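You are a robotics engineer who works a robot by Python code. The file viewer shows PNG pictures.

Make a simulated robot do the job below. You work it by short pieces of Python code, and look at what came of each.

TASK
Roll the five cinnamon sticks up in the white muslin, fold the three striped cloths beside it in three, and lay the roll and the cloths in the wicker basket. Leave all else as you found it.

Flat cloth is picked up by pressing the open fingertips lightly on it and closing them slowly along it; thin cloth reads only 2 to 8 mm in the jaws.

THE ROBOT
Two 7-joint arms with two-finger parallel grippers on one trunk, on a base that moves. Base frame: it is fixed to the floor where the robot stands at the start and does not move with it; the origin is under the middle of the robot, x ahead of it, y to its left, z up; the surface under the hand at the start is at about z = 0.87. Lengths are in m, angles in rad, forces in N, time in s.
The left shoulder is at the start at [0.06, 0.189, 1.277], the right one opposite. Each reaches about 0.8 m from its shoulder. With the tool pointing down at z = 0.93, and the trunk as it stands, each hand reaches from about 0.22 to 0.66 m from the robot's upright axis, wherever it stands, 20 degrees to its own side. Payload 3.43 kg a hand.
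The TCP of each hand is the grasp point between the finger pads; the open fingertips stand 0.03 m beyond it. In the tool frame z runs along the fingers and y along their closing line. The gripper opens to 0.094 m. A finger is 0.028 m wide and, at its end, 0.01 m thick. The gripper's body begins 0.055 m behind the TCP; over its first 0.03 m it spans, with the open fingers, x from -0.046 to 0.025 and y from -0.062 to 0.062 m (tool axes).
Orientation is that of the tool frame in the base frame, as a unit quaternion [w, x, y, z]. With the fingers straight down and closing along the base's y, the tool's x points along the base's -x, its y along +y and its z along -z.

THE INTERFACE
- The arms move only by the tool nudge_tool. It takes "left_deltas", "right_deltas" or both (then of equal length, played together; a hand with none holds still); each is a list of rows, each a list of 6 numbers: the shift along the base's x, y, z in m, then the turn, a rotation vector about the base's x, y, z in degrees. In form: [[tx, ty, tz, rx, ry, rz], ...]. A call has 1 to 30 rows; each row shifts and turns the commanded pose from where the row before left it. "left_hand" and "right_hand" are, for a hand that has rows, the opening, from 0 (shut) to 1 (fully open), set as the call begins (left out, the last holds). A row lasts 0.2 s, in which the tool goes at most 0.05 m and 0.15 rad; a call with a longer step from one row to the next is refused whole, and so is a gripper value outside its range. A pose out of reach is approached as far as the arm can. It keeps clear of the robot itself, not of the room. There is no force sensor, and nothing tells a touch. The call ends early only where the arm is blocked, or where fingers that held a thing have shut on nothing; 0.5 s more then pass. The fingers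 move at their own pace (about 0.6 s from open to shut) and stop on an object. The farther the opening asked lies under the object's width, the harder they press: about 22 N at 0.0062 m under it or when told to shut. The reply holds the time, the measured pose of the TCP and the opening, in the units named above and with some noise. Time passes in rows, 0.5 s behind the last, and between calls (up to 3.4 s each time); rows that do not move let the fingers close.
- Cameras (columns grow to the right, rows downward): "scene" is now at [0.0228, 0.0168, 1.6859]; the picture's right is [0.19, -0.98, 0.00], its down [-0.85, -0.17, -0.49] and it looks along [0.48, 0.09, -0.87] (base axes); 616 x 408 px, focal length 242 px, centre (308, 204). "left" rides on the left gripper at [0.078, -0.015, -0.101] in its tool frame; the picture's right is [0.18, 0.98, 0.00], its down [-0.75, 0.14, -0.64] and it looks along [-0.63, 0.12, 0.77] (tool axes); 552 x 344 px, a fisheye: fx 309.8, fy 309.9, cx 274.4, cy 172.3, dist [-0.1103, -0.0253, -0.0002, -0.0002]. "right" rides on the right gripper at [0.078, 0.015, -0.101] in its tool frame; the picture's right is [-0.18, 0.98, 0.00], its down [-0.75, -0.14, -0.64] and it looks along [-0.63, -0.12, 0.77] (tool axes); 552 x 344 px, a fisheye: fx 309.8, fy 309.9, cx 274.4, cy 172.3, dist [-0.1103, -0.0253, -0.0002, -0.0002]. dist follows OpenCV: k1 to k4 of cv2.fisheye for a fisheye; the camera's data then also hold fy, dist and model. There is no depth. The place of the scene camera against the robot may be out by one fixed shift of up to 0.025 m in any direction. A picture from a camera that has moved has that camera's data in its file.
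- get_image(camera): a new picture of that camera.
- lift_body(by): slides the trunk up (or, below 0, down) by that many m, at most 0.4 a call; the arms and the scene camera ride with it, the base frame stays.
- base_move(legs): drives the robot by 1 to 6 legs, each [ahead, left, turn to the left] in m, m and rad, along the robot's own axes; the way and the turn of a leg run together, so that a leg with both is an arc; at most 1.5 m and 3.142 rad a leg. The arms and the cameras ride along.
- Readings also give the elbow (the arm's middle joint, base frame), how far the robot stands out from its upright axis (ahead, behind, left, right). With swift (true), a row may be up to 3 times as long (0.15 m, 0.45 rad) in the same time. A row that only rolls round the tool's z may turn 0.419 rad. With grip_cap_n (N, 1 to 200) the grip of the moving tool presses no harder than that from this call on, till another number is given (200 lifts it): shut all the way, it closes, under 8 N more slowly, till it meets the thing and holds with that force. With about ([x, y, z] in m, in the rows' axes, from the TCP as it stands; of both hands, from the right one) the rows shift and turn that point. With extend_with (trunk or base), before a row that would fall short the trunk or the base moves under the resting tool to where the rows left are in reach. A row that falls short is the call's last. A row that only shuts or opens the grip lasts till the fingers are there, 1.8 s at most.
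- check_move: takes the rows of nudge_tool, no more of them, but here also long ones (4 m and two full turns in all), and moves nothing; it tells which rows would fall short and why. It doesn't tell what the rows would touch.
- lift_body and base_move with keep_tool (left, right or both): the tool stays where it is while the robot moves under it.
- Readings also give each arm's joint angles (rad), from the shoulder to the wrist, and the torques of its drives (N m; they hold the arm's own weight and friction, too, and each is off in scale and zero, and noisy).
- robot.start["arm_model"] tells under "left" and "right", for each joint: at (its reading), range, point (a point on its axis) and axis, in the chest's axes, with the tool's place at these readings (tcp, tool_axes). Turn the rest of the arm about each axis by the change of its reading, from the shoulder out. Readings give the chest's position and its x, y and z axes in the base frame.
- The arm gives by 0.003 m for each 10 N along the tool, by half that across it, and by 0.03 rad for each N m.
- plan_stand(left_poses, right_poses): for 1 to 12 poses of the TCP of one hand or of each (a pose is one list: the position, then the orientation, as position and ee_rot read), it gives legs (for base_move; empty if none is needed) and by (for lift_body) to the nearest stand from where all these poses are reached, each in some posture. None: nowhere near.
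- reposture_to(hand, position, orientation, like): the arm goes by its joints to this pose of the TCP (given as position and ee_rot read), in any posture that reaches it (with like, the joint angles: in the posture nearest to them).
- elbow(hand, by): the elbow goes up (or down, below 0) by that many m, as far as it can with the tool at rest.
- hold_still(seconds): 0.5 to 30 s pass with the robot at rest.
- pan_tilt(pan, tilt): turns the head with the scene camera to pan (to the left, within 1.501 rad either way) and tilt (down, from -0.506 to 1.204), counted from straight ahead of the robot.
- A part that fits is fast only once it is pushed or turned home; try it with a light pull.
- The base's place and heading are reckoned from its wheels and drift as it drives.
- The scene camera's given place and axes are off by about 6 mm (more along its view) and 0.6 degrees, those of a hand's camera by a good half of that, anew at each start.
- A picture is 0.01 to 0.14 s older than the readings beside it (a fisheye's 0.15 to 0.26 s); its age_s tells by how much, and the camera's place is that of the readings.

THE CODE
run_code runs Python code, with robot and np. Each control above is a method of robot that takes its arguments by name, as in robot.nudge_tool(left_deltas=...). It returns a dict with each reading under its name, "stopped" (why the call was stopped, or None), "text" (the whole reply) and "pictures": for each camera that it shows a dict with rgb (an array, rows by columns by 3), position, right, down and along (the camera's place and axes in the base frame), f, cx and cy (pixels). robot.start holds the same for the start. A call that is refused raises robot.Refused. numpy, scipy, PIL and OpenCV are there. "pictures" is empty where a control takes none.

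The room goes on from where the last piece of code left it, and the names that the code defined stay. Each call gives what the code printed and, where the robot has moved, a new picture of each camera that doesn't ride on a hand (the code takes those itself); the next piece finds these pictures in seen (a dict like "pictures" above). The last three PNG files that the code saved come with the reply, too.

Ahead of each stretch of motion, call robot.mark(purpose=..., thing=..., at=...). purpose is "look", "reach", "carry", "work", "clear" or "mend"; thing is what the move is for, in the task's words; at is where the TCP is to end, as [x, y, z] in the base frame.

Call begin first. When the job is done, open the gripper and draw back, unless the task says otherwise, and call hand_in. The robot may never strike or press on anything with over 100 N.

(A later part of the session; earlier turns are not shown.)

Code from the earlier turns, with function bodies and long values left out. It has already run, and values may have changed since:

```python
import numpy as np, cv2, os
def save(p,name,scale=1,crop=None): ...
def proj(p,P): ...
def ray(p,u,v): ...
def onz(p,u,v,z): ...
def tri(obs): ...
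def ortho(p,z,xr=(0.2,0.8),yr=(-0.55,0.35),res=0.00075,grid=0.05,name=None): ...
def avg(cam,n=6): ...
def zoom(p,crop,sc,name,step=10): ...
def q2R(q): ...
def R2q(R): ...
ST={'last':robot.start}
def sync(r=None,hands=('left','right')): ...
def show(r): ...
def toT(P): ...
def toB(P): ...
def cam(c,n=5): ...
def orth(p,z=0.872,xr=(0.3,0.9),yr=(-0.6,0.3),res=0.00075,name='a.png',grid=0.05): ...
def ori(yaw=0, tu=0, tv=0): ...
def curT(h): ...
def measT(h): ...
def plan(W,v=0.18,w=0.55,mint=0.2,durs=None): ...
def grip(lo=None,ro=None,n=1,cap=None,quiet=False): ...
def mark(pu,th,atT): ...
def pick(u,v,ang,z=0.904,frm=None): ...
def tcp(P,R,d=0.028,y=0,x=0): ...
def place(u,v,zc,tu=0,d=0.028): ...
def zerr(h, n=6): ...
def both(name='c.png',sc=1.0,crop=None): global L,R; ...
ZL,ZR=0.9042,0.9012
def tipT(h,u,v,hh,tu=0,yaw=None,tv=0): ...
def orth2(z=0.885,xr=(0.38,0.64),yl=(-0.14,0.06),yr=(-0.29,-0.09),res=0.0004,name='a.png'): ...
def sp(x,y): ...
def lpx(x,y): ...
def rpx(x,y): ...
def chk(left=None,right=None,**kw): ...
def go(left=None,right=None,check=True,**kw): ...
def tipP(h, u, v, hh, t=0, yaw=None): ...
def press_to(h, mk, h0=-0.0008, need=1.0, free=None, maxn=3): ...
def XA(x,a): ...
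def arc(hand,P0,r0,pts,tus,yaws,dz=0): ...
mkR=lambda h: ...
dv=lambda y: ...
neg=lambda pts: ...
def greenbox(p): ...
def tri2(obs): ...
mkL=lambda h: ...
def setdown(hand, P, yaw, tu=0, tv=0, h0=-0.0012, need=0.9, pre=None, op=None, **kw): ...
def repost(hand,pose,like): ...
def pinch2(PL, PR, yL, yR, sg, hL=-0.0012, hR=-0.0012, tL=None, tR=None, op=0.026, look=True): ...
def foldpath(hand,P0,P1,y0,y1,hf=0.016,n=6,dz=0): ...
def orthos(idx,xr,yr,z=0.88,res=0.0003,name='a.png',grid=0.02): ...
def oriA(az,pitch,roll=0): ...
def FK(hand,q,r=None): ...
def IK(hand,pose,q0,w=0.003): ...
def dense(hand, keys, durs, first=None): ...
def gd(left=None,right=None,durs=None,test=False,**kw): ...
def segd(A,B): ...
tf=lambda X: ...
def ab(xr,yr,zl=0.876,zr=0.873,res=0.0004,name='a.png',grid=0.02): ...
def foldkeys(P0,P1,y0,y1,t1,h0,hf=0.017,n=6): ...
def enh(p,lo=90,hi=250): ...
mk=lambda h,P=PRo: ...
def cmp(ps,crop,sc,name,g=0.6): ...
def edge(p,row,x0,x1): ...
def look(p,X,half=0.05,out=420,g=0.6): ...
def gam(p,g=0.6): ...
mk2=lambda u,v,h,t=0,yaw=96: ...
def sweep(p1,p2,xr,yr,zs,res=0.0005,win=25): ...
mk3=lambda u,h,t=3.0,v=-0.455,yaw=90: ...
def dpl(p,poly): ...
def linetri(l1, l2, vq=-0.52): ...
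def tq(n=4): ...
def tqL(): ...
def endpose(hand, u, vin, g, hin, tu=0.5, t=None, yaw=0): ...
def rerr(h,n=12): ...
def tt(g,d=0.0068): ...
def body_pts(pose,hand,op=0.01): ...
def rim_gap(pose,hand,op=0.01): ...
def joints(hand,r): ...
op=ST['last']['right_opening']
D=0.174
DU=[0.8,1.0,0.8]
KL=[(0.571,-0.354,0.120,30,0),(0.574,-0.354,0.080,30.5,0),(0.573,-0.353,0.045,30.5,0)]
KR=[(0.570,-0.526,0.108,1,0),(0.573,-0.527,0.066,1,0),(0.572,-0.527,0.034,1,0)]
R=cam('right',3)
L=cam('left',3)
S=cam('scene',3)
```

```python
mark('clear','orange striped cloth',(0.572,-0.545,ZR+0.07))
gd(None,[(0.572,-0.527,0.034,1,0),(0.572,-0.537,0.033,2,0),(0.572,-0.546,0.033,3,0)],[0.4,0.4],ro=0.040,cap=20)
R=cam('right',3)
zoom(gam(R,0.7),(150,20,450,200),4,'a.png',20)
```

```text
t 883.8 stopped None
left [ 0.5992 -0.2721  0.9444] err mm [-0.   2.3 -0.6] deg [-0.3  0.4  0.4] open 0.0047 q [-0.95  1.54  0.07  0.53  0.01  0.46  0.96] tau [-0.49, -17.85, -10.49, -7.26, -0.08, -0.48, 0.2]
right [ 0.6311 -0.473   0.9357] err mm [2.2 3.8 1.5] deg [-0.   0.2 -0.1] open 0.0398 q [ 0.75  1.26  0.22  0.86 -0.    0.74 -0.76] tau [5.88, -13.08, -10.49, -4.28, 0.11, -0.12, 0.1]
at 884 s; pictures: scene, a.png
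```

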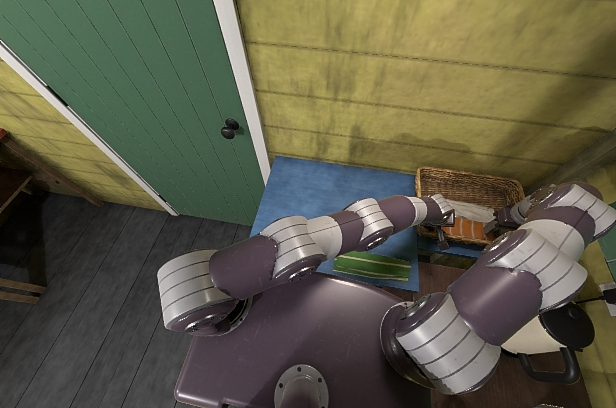

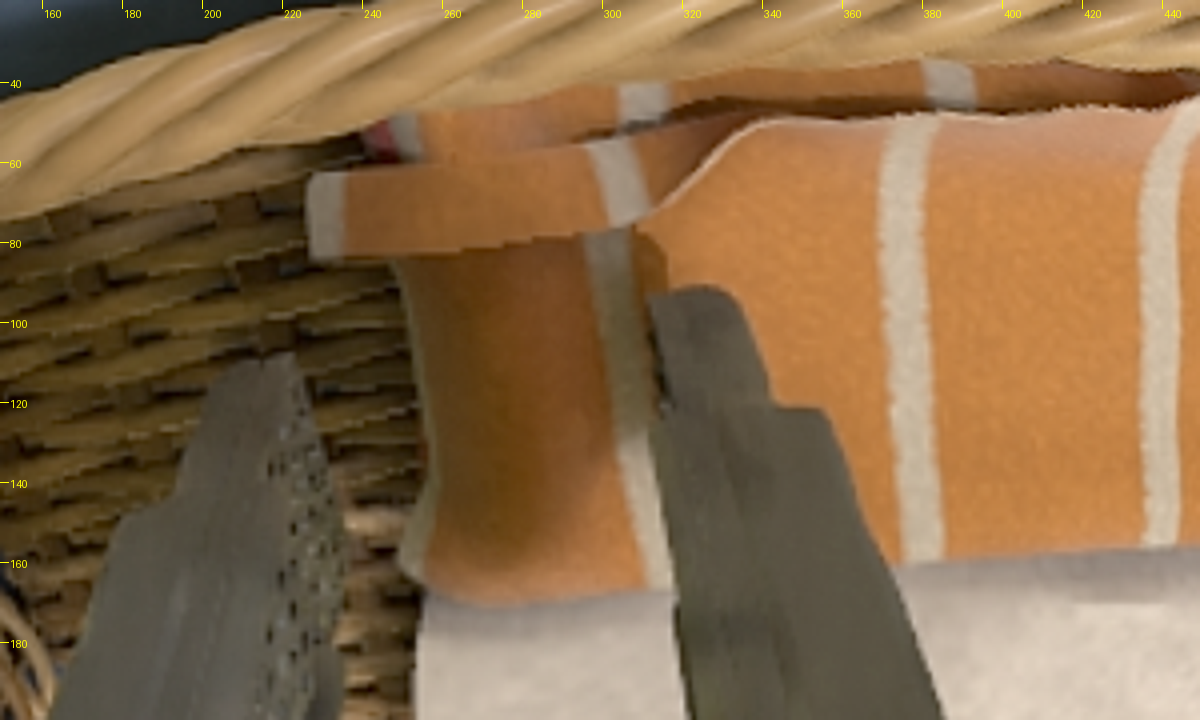

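```python
mark('mend','orange striped cloth',(0.578,-0.52,ZR+0.09))
gd(None,[(0.572,-0.546,0.033,3,0),(0.579,-0.541,0.042,3,0),(0.580,-0.532,0.066,2,0),(0.578,-0.515,0.09,1,0)],[0.4,0.4,0.4])
R=cam('right',3);L=cam('left',3);S=cam('scene',3)
zoom(gam(R,0.7),(100,0,552,230),2,'a.png',20)
zoom(gam(S,0.7),(466,120,616,340),5,'b.png',20)
print(ST['last']['robot x, y, heading'],ST['last']['chest position'],ST['last']['chest axes'])
```

```text
t 885.5 stopped None
left [ 0.5986 -0.2744  0.9442] err mm [-0.6  0.  -0.8] deg [-0.2  0.3  0.3] open 0.0047 q [-0.95  1.54  0.07  0.54  0.01  0.46  0.96] tau [0.01, -17.7, -10.35, -7.15, -0.03, -0.47, 0.19]
right [ 0.6328 -0.4445  0.9913] err mm [0.6 1.5 0.1] deg [-0.1 -0.  -0.2] open 0.0398 q [ 0.7   1.06  0.26  1.02 -0.    0.78 -0.7 ] tau [0.25, -14.88, -11.88, -4.5, 0.15, 0.06, 0.1]
[0.1165, 0.0323, 0.108] [0.1187, 0.0295, 1.2775] [[0.9944, 0.1059, -0.0018], [-0.1059, 0.9944, 0.0023], [0.002, -0.0021, 1.0]]
at 885 s; pictures: scene, a.png, b.png
```

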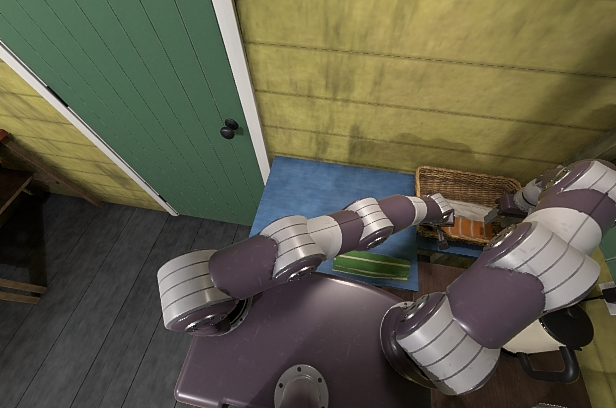

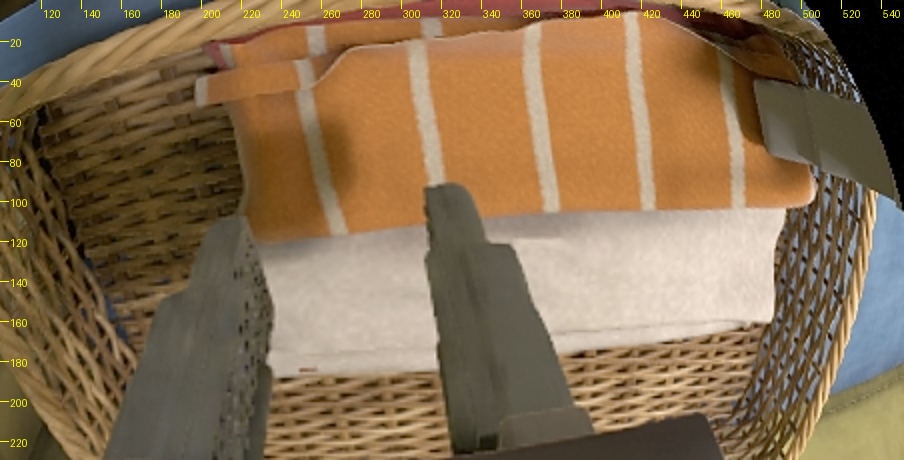

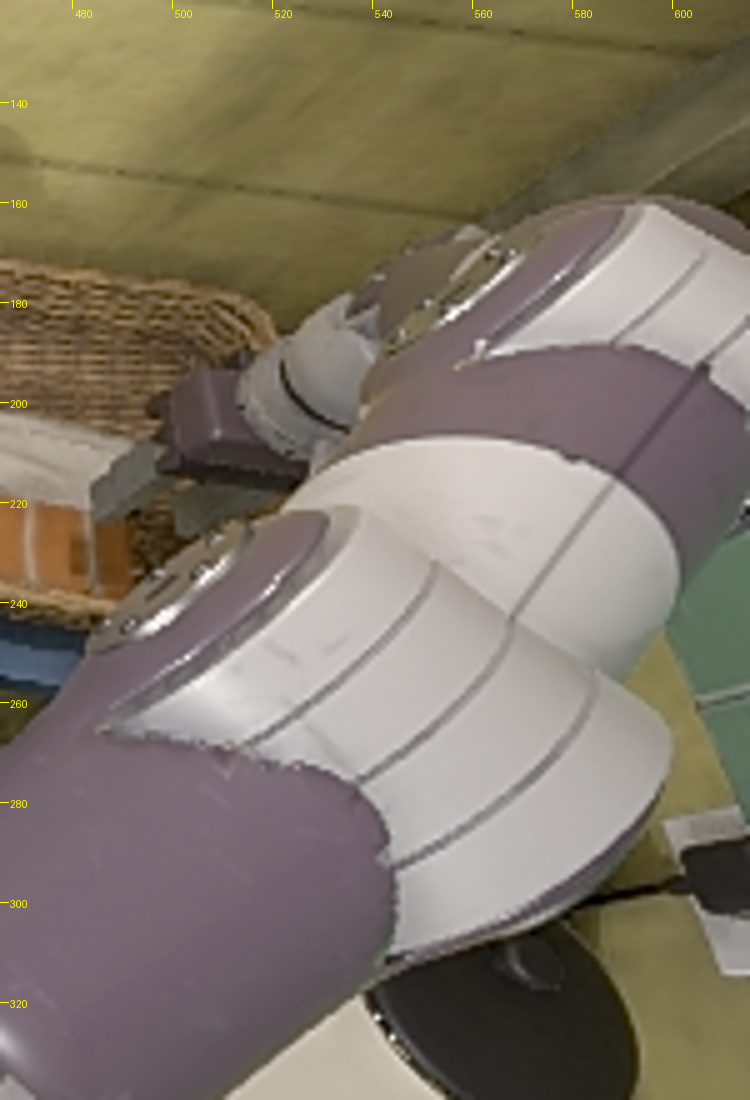

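```python
mark('clear','orange striped cloth',(0.55,-0.315,ZL+0.115))
KL=[(0.573,-0.353,0.045,30.5,0),(0.572,-0.346,0.048,29.5,0),(0.563,-0.335,0.080,28,0),(0.55,-0.315,0.118,25,0)]
print([round(rim_gap(p,'left',0.034)*1000) for p in dense('left',KL,[0.6,0.4,0.4])])
gd(KL,None,[0.6,0.4,0.4],lo=0.032,cap=20)
R=cam('right',4);L=cam('left',4);S=cam('scene',3)
both('b.png',1.3)
orth(gam(R,0.7),z=0.895,xr=(0.50,0.72),yr=(-0.64,-0.28),res=0.0004,name='a.png',grid=0.02)
zoom(gam(L,0.6),(100,0,400,150),4,'c.png',20)
```

```text
[2, 0, -1, 0, 9, 13, 29]
t 887.5 stopped None
left [ 0.5723 -0.241   1.0184] err mm [-1.4  0.2 -1. ] deg [-0.3  0.3  0.3] open 0.0317 q [-0.95  1.1   0.25  0.91  0.01  0.44  0.95] tau [-0.14, -16.48, -10.27, -6.78, 0.01, -0.34, 0.16]
right [ 0.6331 -0.4445  0.9912] err mm [0.9 1.5 0. ] deg [ 0.   0.1 -0.2] open 0.0398 q [ 0.7   1.06  0.26  1.01 -0.    0.79 -0.7 ] tau [0.74, -15.24, -11.55, -4.19, 0.02, -0.07, 0.11]
at 887 s; pictures: scene, b.png, a.png, c.png
```

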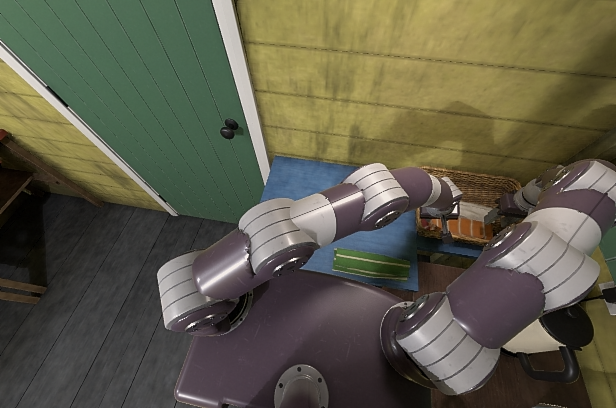

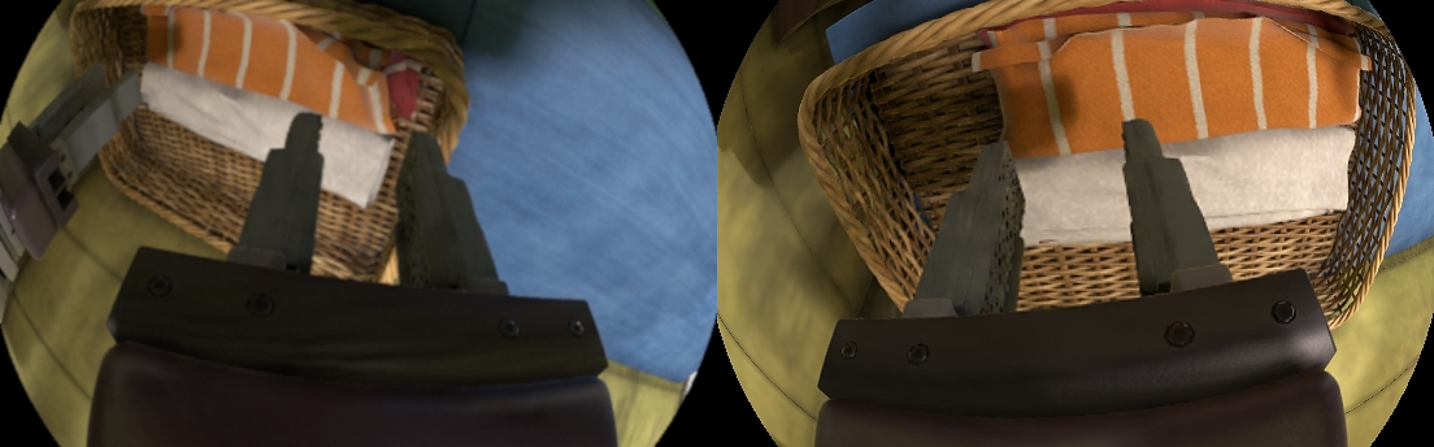

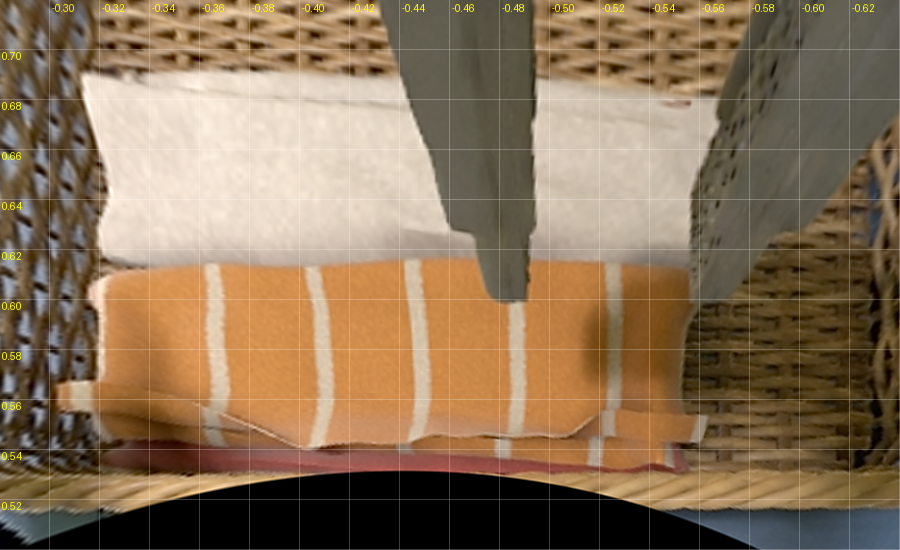

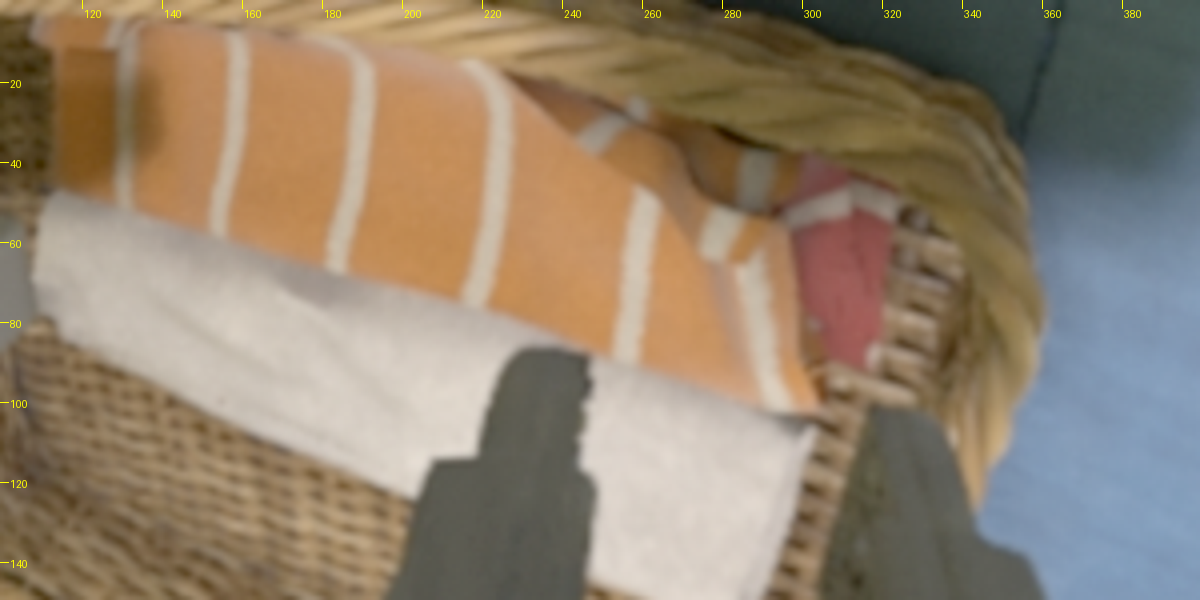

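```python
mark('reach','green striped cloth',(0.393,-0.25,ZR+0.002))
KL=[(0.55,-0.315,0.118,25,0),(0.515,-0.235,0.118,16,0),(0.44,-0.095,0.085,2,0),(0.398,-0.046,0.055,0,0),(0.395,-0.044,0.024,0,0)]
KR=[(0.578,-0.515,0.09,1,0),(0.553,-0.46,0.115,0,0),(0.46,-0.305,0.105,0,0),(0.397,-0.252,0.06,0,0),(0.392,-0.25,0.026,0,0)]
DU=[0.6,1.0,0.6,0.6]
for hnd,K in (('left',KL),('right',KR)):
    print(hnd,[round(rim_gap(p,hnd,0.049)*1000) for p in dense(hnd,K,DU)])
print([round(float(np.arctan2(-(p[0][1]+0.174),p[0][0]-0.178)),3) for p in dense('right',KR,DU)])
print(gd(KL,KR,DU,test=True))
```

```text
left [39, 49, 54, 68, 88, 114, 141, 167, 184, 199, 205, 203, 201, 200]
right [41, 43, 43, 39, 37, 35, 39, 50, 66, 87, 100, 93, 87, 84]
[0.694, 0.674, 0.652, 0.622, 0.581, 0.532, 0.48, 0.435, 0.396, 0.36, 0.342, 0.342, 0.341, 0.341]
True
at 887 s; pictures: scene
```

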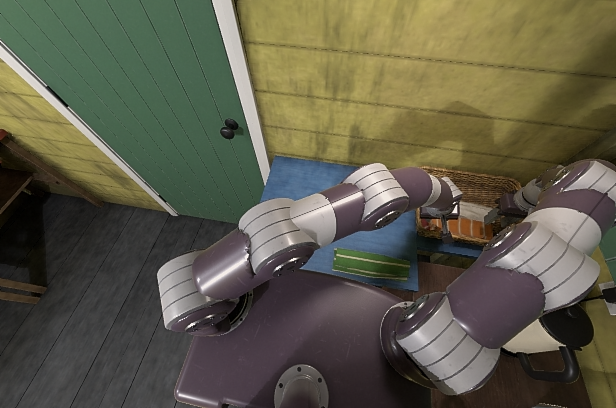

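```python
gd(KL,KR,DU,lo=0.047,ro=0.047,cap=20)
R=cam('right',3);L=cam('left',3);S=cam('scene',3)
orth(gam(L,0.7),z=0.876,xr=(0.33,0.47),yr=(-0.12,0.02),res=0.0002,name='a.png',grid=0.01)
orth(gam(R,0.7),z=0.873,xr=(0.33,0.47),yr=(-0.32,-0.18),res=0.0002,name='b.png',grid=0.01)
both('c.png',1.3)
```

```text
t 891.4 stopped None
left [3.967e-01 8.000e-04 9.267e-01] err mm [-0.7 -0.2 -1.5] deg [-0.1  0.3  0.2] open 0.0466 q [-0.86  0.67  0.74  1.6   0.04  0.12  0.83] tau [0.17, -11.53, -6.46, -3.26, 0.03, 0.04, 0.11]
right [ 0.4181 -0.2023  0.9277] err mm [0.3 1.7 0.5] deg [-0.1 -0.1 -0.1] open 0.0466 q [ 0.34  0.54  0.89  1.9   0.01 -0.2  -0.35] tau [0.47, -7.75, -6.41, 0.0, -0.03, 0.03, 0.11]
at 891 s; pictures: scene, a.png, b.png, c.png
```

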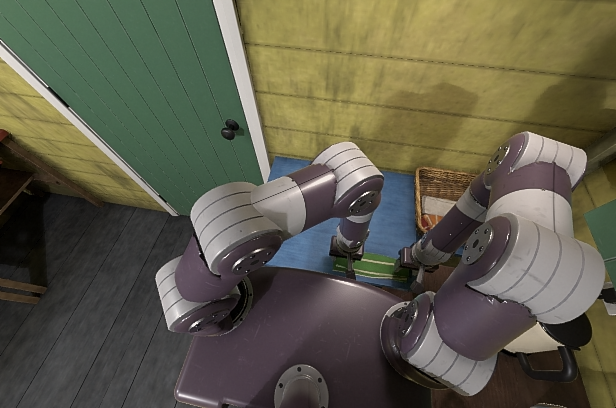

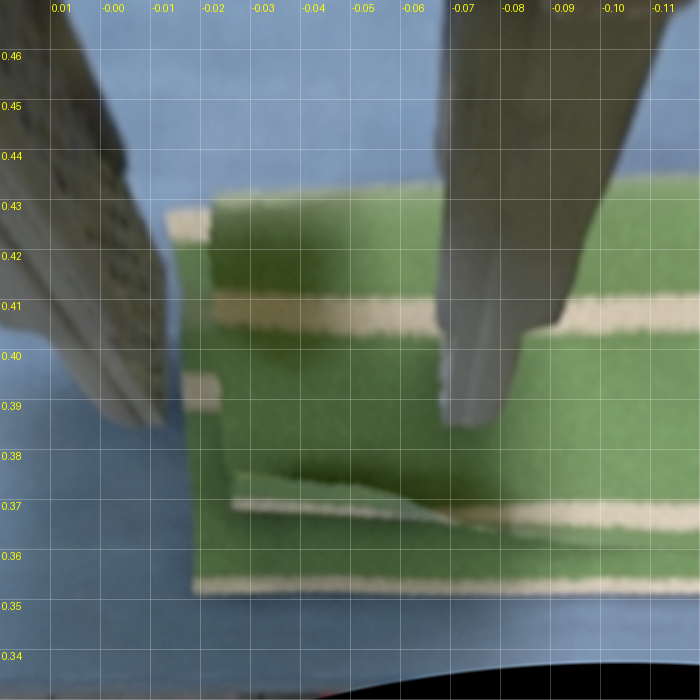

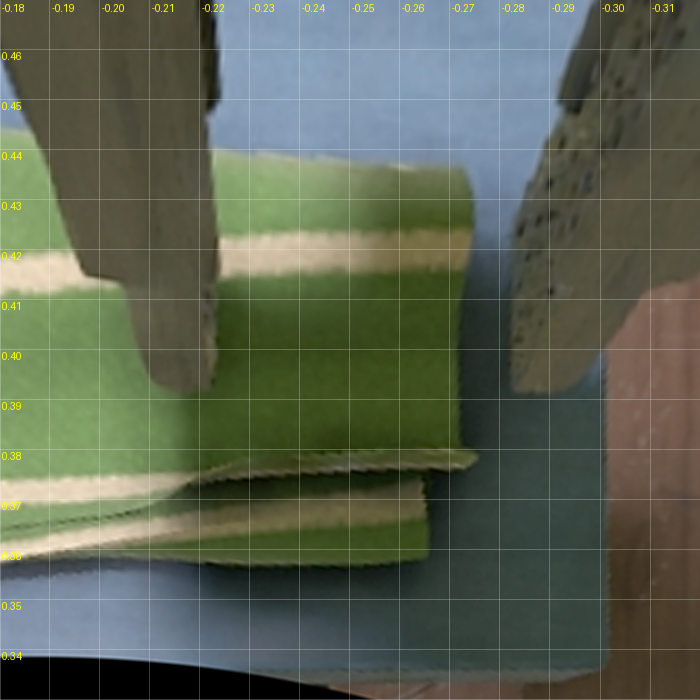

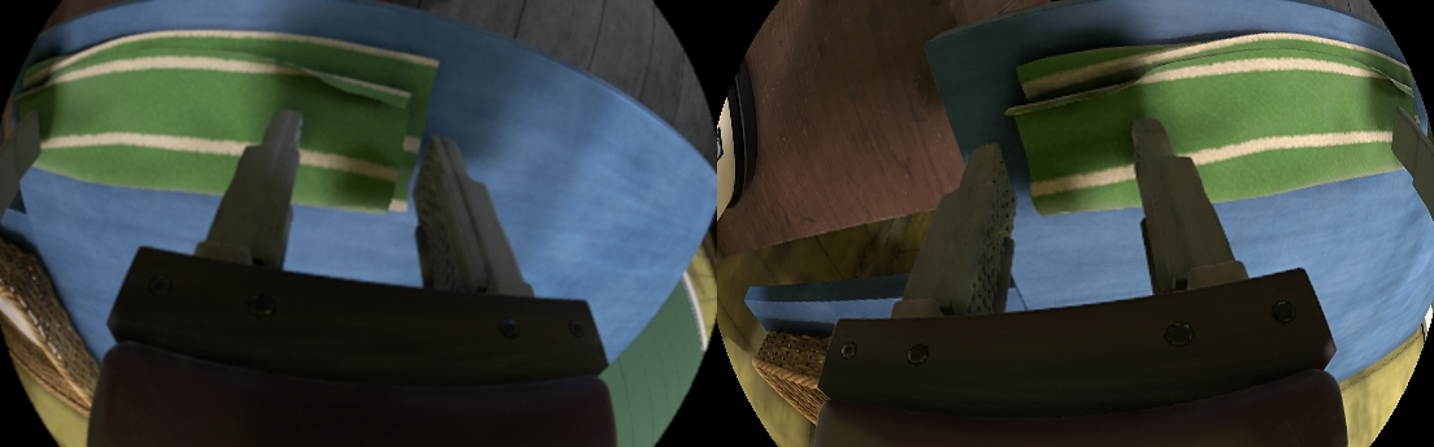

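```python
uL,vL,uR,vR=0.394,-0.0632,0.3955,-0.2218
go(left=[endpose('left',uL,vL,0.049,0.016,t=0.3),endpose('left',uL,vL,0.049,0.0002,t=0.3)],right=[endpose('right',uR,vR-0.0005,0.049,0.017,t=0.3),endpose('right',uR,vR,0.049,-0.0016,t=0.3)],durs=[0.3,0.7])
print('centre',ST['last']['left_position'][2]-ZL,ST['last']['right_position'][2]-ZR,zerr('left',1),zerr('right',1))
R=cam('right',3);L=cam('left',3)
zoom(gam(L,0.6),(160,20,400,200),4,'a.png',20)
zoom(gam(R,0.6),(150,20,390,200),4,'b.png',20)
```

```text
t 892.7 stopped None
left [0.395  0.0055 0.905 ] err mm [-0.6 -0.8  0.7] deg [0.1 0.2 0. ] open 0.0464 q [-0.85  0.74  0.76  1.57 -0.04  0.07  0.9 ] tau [-0.13, -10.07, -5.28, -2.79, -0.13, 0.04, 0.2]
right [ 0.4207 -0.1985  0.9019] err mm [0.1 1.6 2.4] deg [ 0.2  0.  -0.2] open 0.0466 q [ 0.33  0.64  0.91  1.82 -0.05 -0.23 -0.28] tau [0.22, -6.89, -5.47, 0.19, 0.0, 0.04, 0.11]
centre 0.0008000000000000229 0.0007000000000000339 [-0.7 -0.2  1. ] [2.  1.9 3.3]
at 893 s; pictures: scene, a.png, b.png
```

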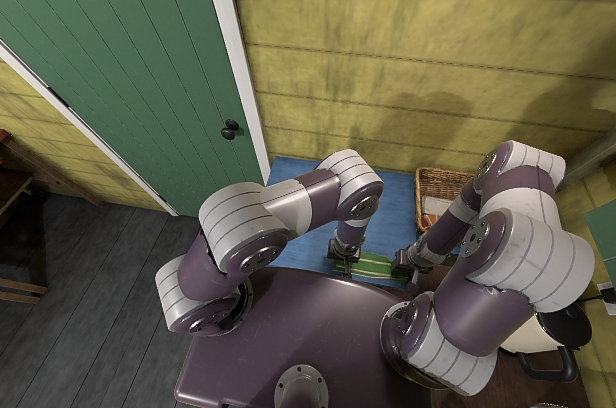

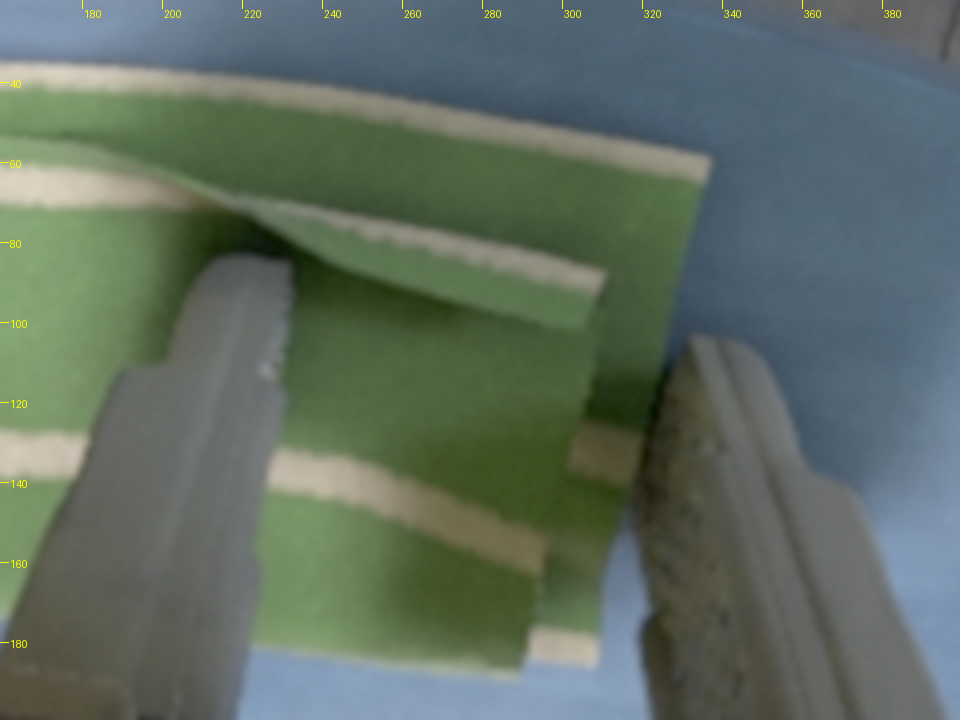

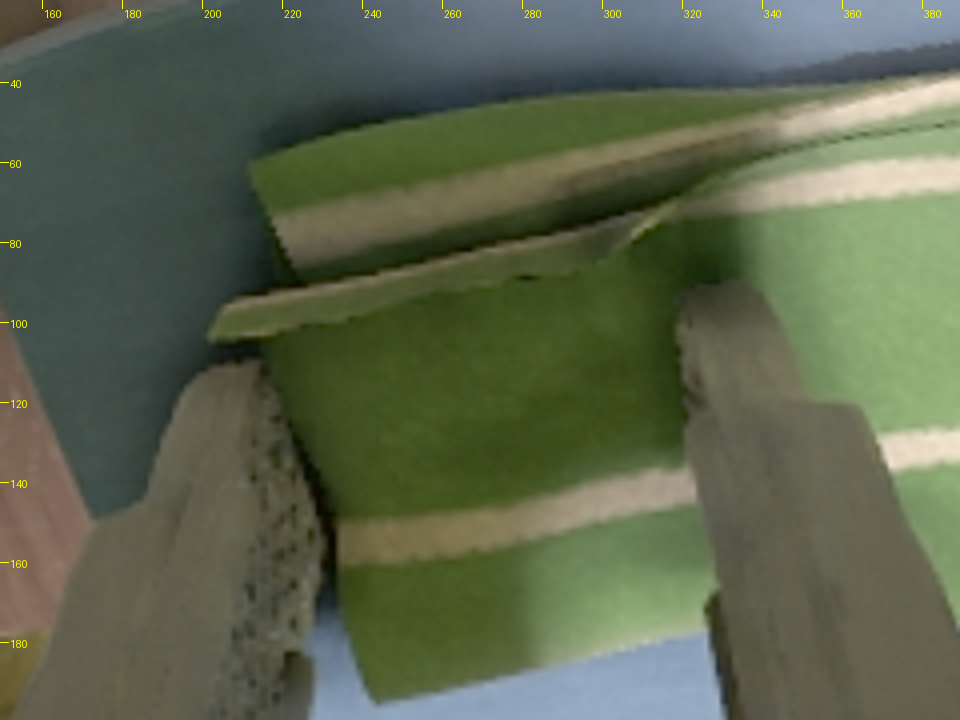

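```python
gs=(0.047,0.038,0.029)
go(left=[endpose('left',uL,vL,g,0.0,t=0.3) for g in gs],right=[endpose('right',uR,vR,g,-0.0015,t=0.3) for g in gs],lo=0.028,ro=0.028,cap=7,durs=[0.2,0.6,0.6])
R=cam('right',3);L=cam('left',3)
zoom(gam(L,0.6),(160,20,400,200),4,'a.png',20)
zoom(gam(R,0.6),(150,20,390,200),4,'b.png',20)
```

```text
t 894.6 stopped None
left [ 0.3959 -0.0034  0.9049] err mm [-0.8  0.3  0.8] deg [-0.3  0.2  0.4] open 0.0263 q [-0.87  0.75  0.74  1.56  0.03  0.08  0.86] tau [-0.16, -10.03, -5.41, -2.9, -0.07, 0.02, 0.2]
right [ 0.4201 -0.1884  0.9019] err mm [0.6 1.8 2.3] deg [-0.2  0.2  0. ] open 0.027 q [ 0.28  0.63  0.92  1.82 -0.01 -0.23 -0.28] tau [-0.21, -7.32, -4.83, 0.78, 0.07, 0.11, 0.14]
at 895 s; pictures: scene, a.png, b.png
```

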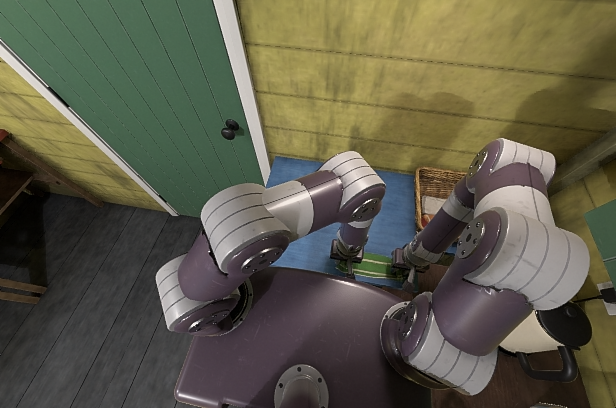

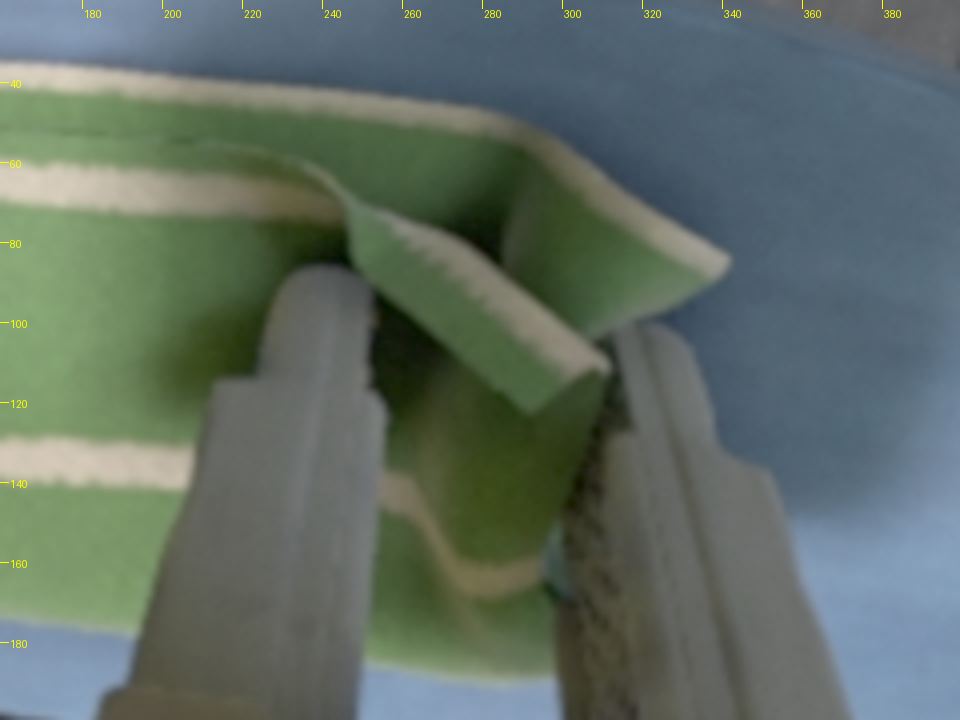

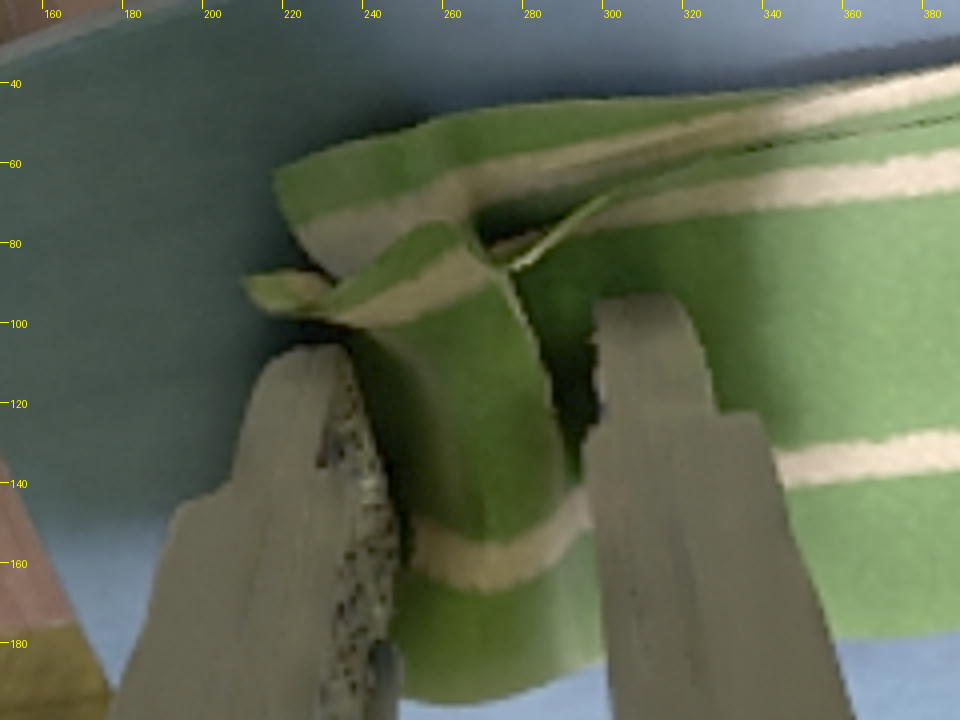

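```python
go(left=[endpose('left',uL,vL,g,hh,t=0.3) for g,hh in ((0.026,0.0003),(0.015,0.0005),(0.006,0.0012))],right=[endpose('right',uR,vR,g,hh,t=0.3) for g,hh in ((0.026,-0.0012),(0.015,-0.0009),(0.006,-0.0003))],lo=0.0,ro=0.0,cap=9,durs=[0.2,0.4,0.4])
oL,oR=ST['last']['left_opening'],ST['last']['right_opening']
both('c.png',3,(180,20,380,200))
if min(oL,oR)>0.003:
    D=0.171
    mark('carry','green striped cloth',(0.575,-0.52,ZR+0.05))
    gd([(uL,-0.060,0.0012,0,0),(0.398,-0.057,0.045,0,0),(0.415,-0.062,0.10,1,0)],[(uR,-0.225,-0.0003,0,0),(0.398,-0.057-D,0.045,0,0),(0.414,-0.062-D,0.10,0,0)],[0.6,0.6],cap=9)
    R=cam('right',3);L=cam('left',3);S=cam('scene',3)
    zoom(gam(R,0.7),(152,0,552,220),3,'a.png',20)
    zoom(gam(L,0.7),(0,0,400,220),3,'b.png',20)
```

```text
t 895.9 stopped None
left [ 0.398  -0.0153  0.9054] err mm [-0.  -0.2  0. ] deg [0.3 0.1 0.3] open 0.0085 q [-0.89  0.77  0.72  1.53 -0.05  0.12  0.96] tau [-0.04, -11.59, -5.9, -3.05, -0.02, -0.17, 0.16]
right [ 0.419  -0.1776  0.9025] err mm [0.8 1.2 1.6] deg [-0.2  0.1  0. ] open 0.0094 q [ 0.23  0.63  0.92  1.83 -0.01 -0.24 -0.23] tau [0.16, -7.17, -6.13, -0.17, -0.08, 0.09, 0.13]
t 898.8 stopped None
left [ 0.418  -0.0143  1.0033] err mm [-1.  -0.  -0.9] deg [0.  0.2 0.4] open 0.0083 q [-0.85  0.5   0.63  1.69  0.    0.3   0.86] tau [-0.16, -11.57, -7.28, -3.7, -0.1, 0.0, 0.2]
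right [ 0.438  -0.1828  1.0019] err mm [0.3 1.8 0.7] deg [0.1 0.1 0. ] open 0.0077 q [ 0.24  0.31  0.76  2.05 -0.02  0.01 -0.23] tau [0.19, -7.35, -7.72, -1.18, 0.01, 0.02, 0.14]
at 899 s; pictures: scene, c.png, a.png, b.png
```

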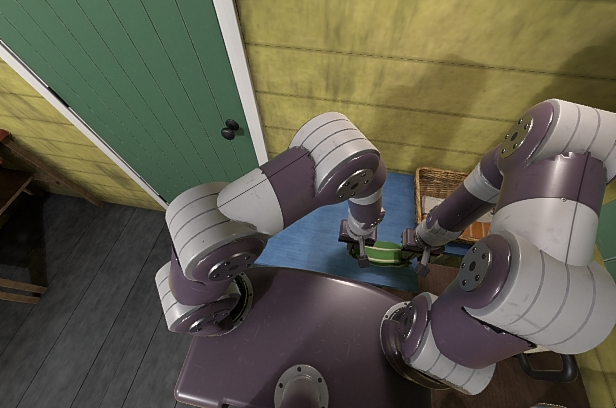

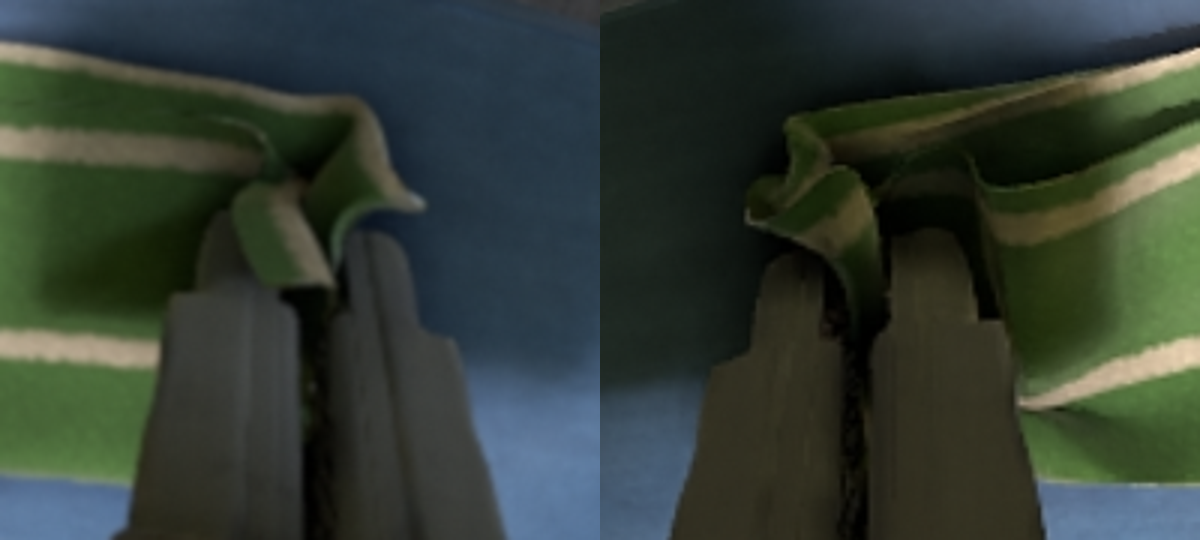

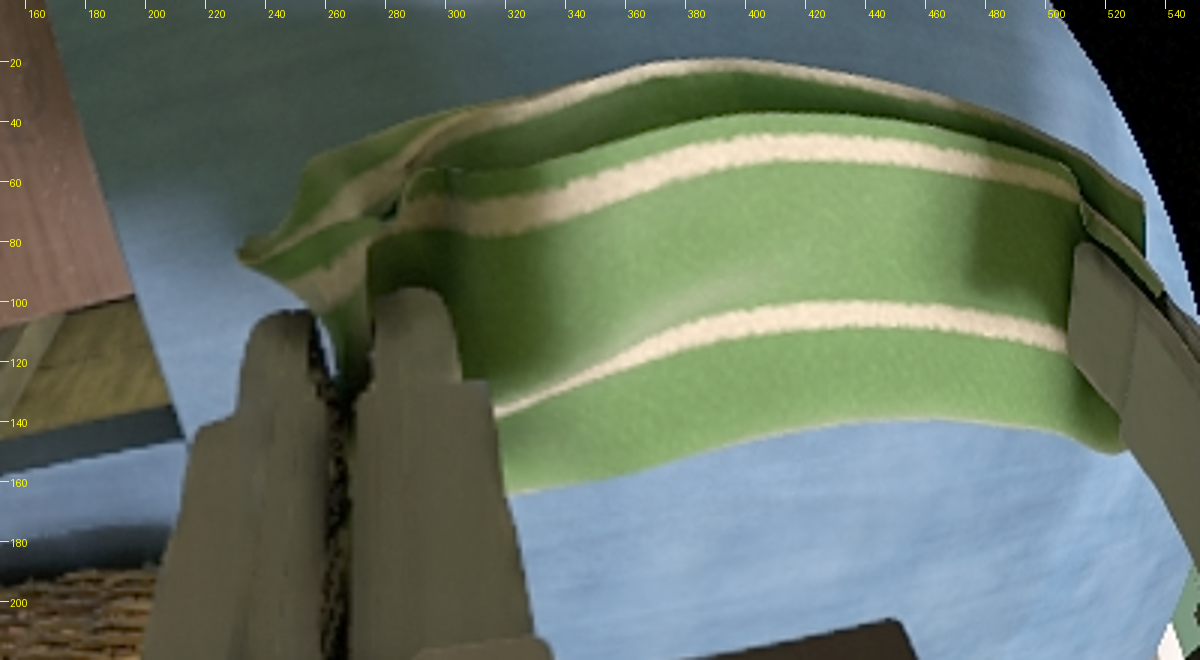

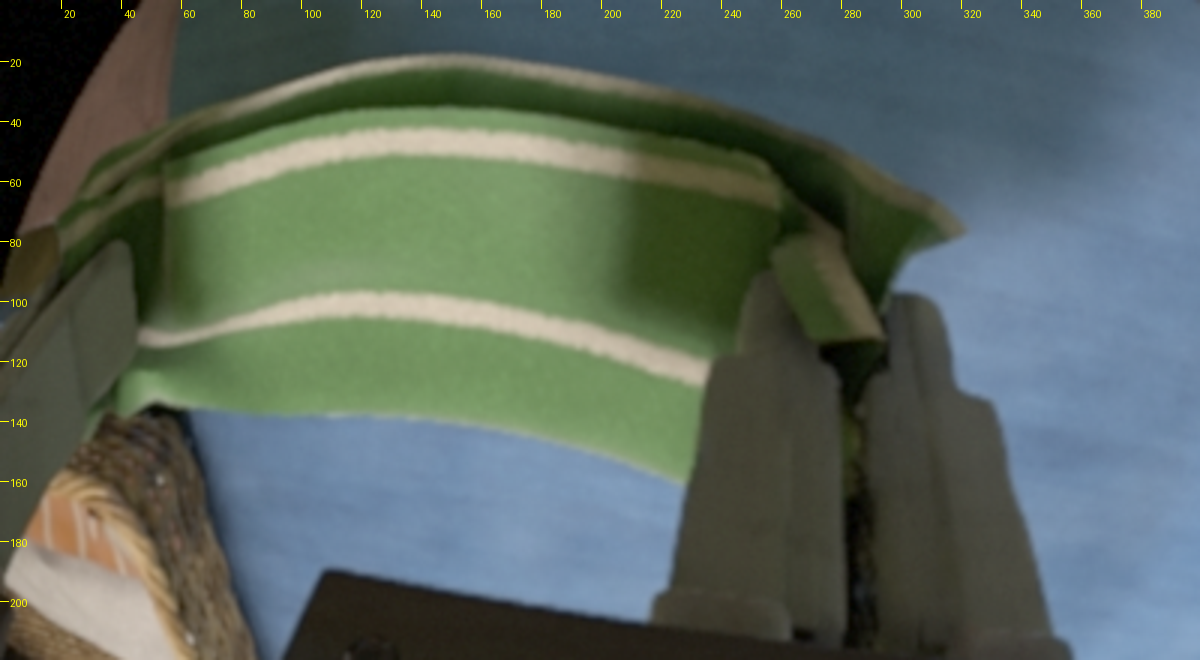

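```python
D=0.173
KL=[(0.415,-0.062,0.10,1,0),(0.46,-0.115,0.138,6,0),(0.545,-0.26,0.145,21,0),(0.574,-0.347,0.125,29.5,0)]
KR=[(0.414,-0.233,0.10,0,0),(0.459,-0.115-D,0.138,0,0),(0.545,-0.26-D,0.140,0,0),(0.574,-0.347-D+0.001,0.116,1,0)]
DU=[0.8,1.0,0.8]
print([round(rim_gap(p,'left')*1000) for p in dense('left',KL,DU)],[round(rim_gap(p,'right')*1000) for p in dense('right',KR,DU)])
print([round(float(np.arctan2(-(p[0][1]+0.174),p[0][0]-0.178)),3) for p in dense('right',KR,DU)])
gd(KL,KR,DU,cap=9)
R=cam('right',3);L=cam('left',3);S=cam('scene',3)
zoom(gam(R,0.8),(0,0,552,260),2,'a.png',20)
zoom(gam(L,0.8),(0,0,552,260),2,'b.png',20)
zoom(S,(395,150,555,280),7,'c.png',10)
```

```text
[205, 204, 190, 174, 152, 127, 101, 81, 72, 60, 51, 50, 55] [90, 84, 80, 75, 69, 64, 64, 64, 65, 64, 60, 56, 54]
[0.272, 0.307, 0.346, 0.385, 0.432, 0.485, 0.535, 0.579, 0.615, 0.647, 0.678, 0.702, 0.717]
t 902.0 stopped None
left [ 0.5987 -0.2681  1.0239] err mm [-1.1  0.7 -1.4] deg [0.1 0.3 0.3] open 0.0079 q [-0.95  1.26  0.17  0.71  0.    0.49  0.96] tau [0.07, -17.47, -10.56, -6.99, 0.0, -0.39, 0.11]
right [ 0.6296 -0.4493  1.0182] err mm [1.  1.1 1. ] deg [-0.2  0.1  0.2] open 0.0077 q [ 0.71  1.02  0.24  1.05 -0.    0.81 -0.71] tau [0.38, -15.42, -11.67, -4.22, 0.01, -0.08, 0.22]
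at 902 s; pictures: scene, a.png, b.png, c.png
```

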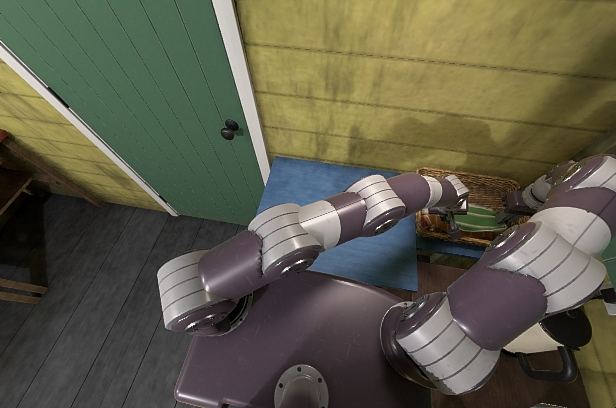

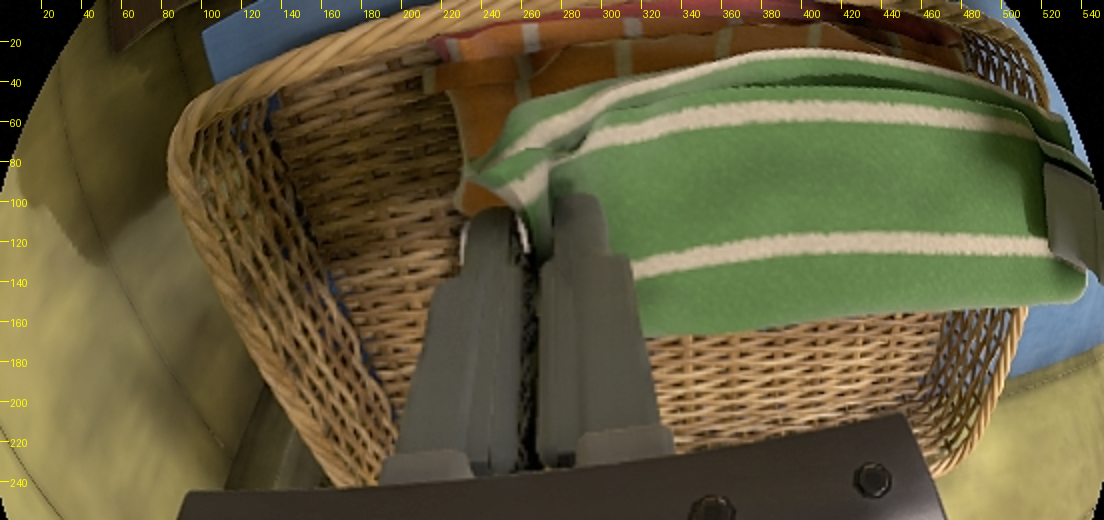

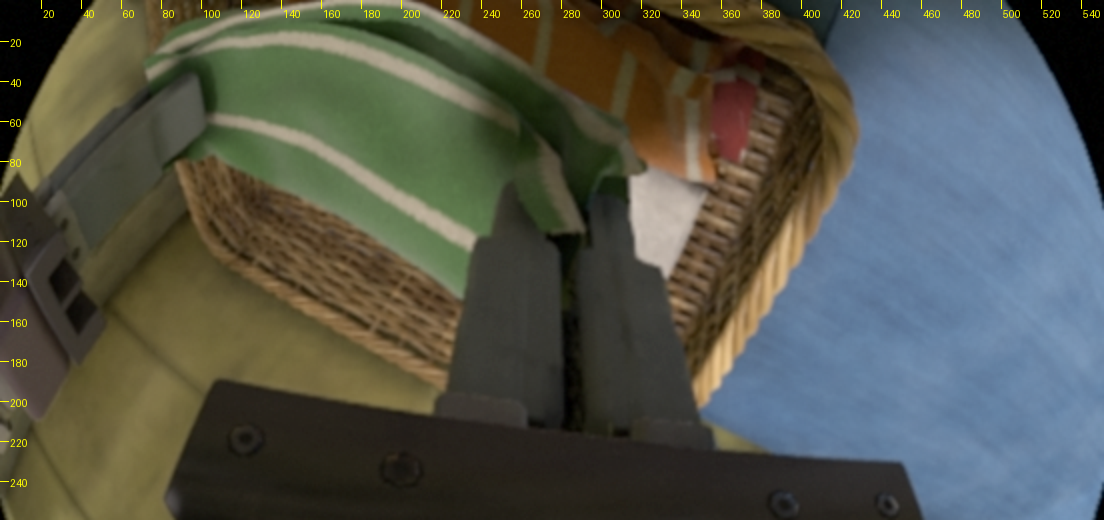

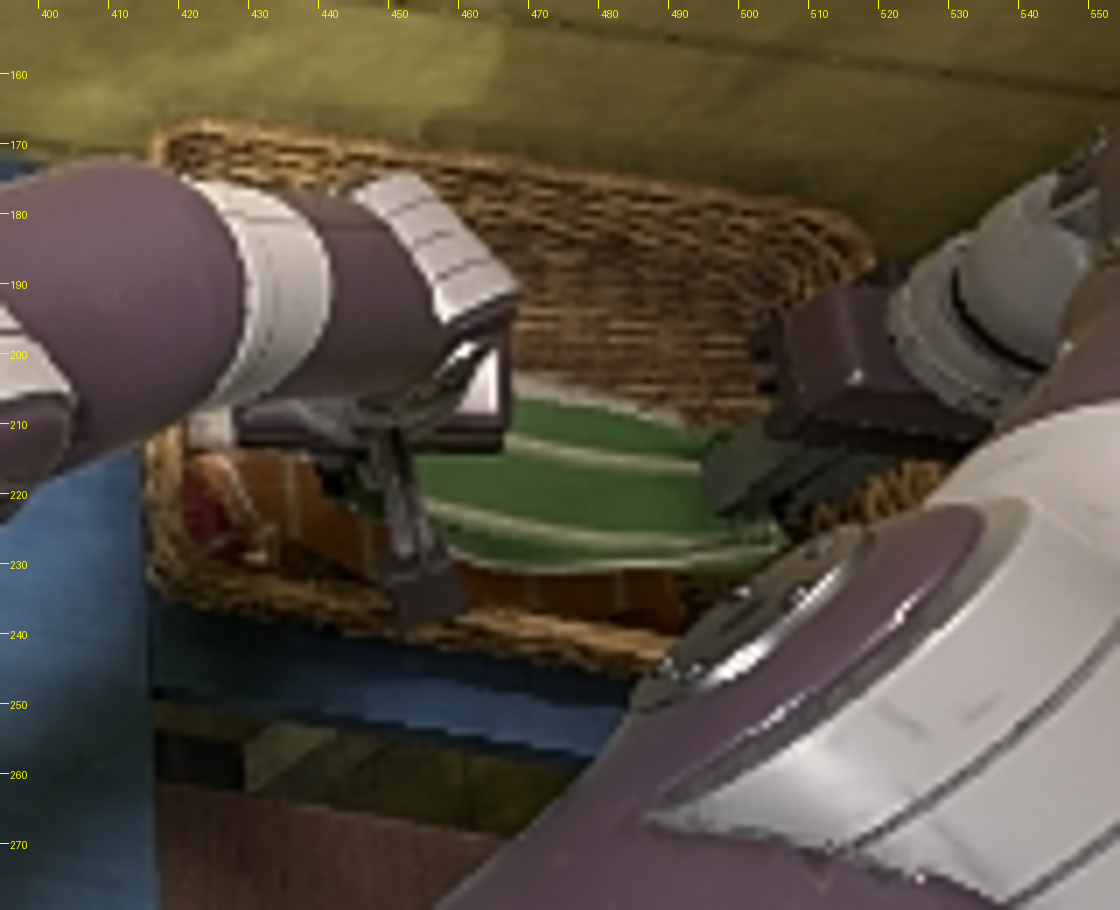

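```python
KL=[(0.574,-0.347,0.125,29.5,0),(0.585,-0.347,0.088,31,0),(0.575,-0.347,0.056,30,0)]
KR=[(0.574,-0.519,0.116,1,0),(0.586,-0.520,0.078,1,0),(0.574,-0.520,0.048,1,0)]
print([round(rim_gap(p,'left',0.02)*1000) for p in dense('left',KL,[0.6,0.8])])
gd(KL,KR,[0.6,0.8],cap=9)
R=cam('right',3);L=cam('left',3);S=cam('scene',3)
zoom(gam(R,0.7),(100,0,552,230),2,'a.png',20)
zoom(gam(L,0.7),(50,0,500,230),2,'b.png',20)
```

```text
[43, 35, 27, 20, 14, 11, 9]
t 904.4 stopped None
left [ 0.5996 -0.268   0.9548] err mm [-1.   0.5 -1.4] deg [-0.   0.3  0.3] open 0.0079 q [-0.94  1.48  0.13  0.57  0.    0.45  0.96] tau [0.39, -17.79, -10.21, -6.54, 0.03, -0.48, 0.11]
right [ 0.6299 -0.4499  0.9494] err mm [1.2 1.5 0.2] deg [-0.1  0.1  0. ] open 0.0077 q [ 0.71  1.19  0.25  0.94 -0.    0.74 -0.71] tau [0.2, -14.79, -11.39, -4.01, -0.03, -0.09, 0.08]
at 904 s; pictures: scene, a.png, b.png
```

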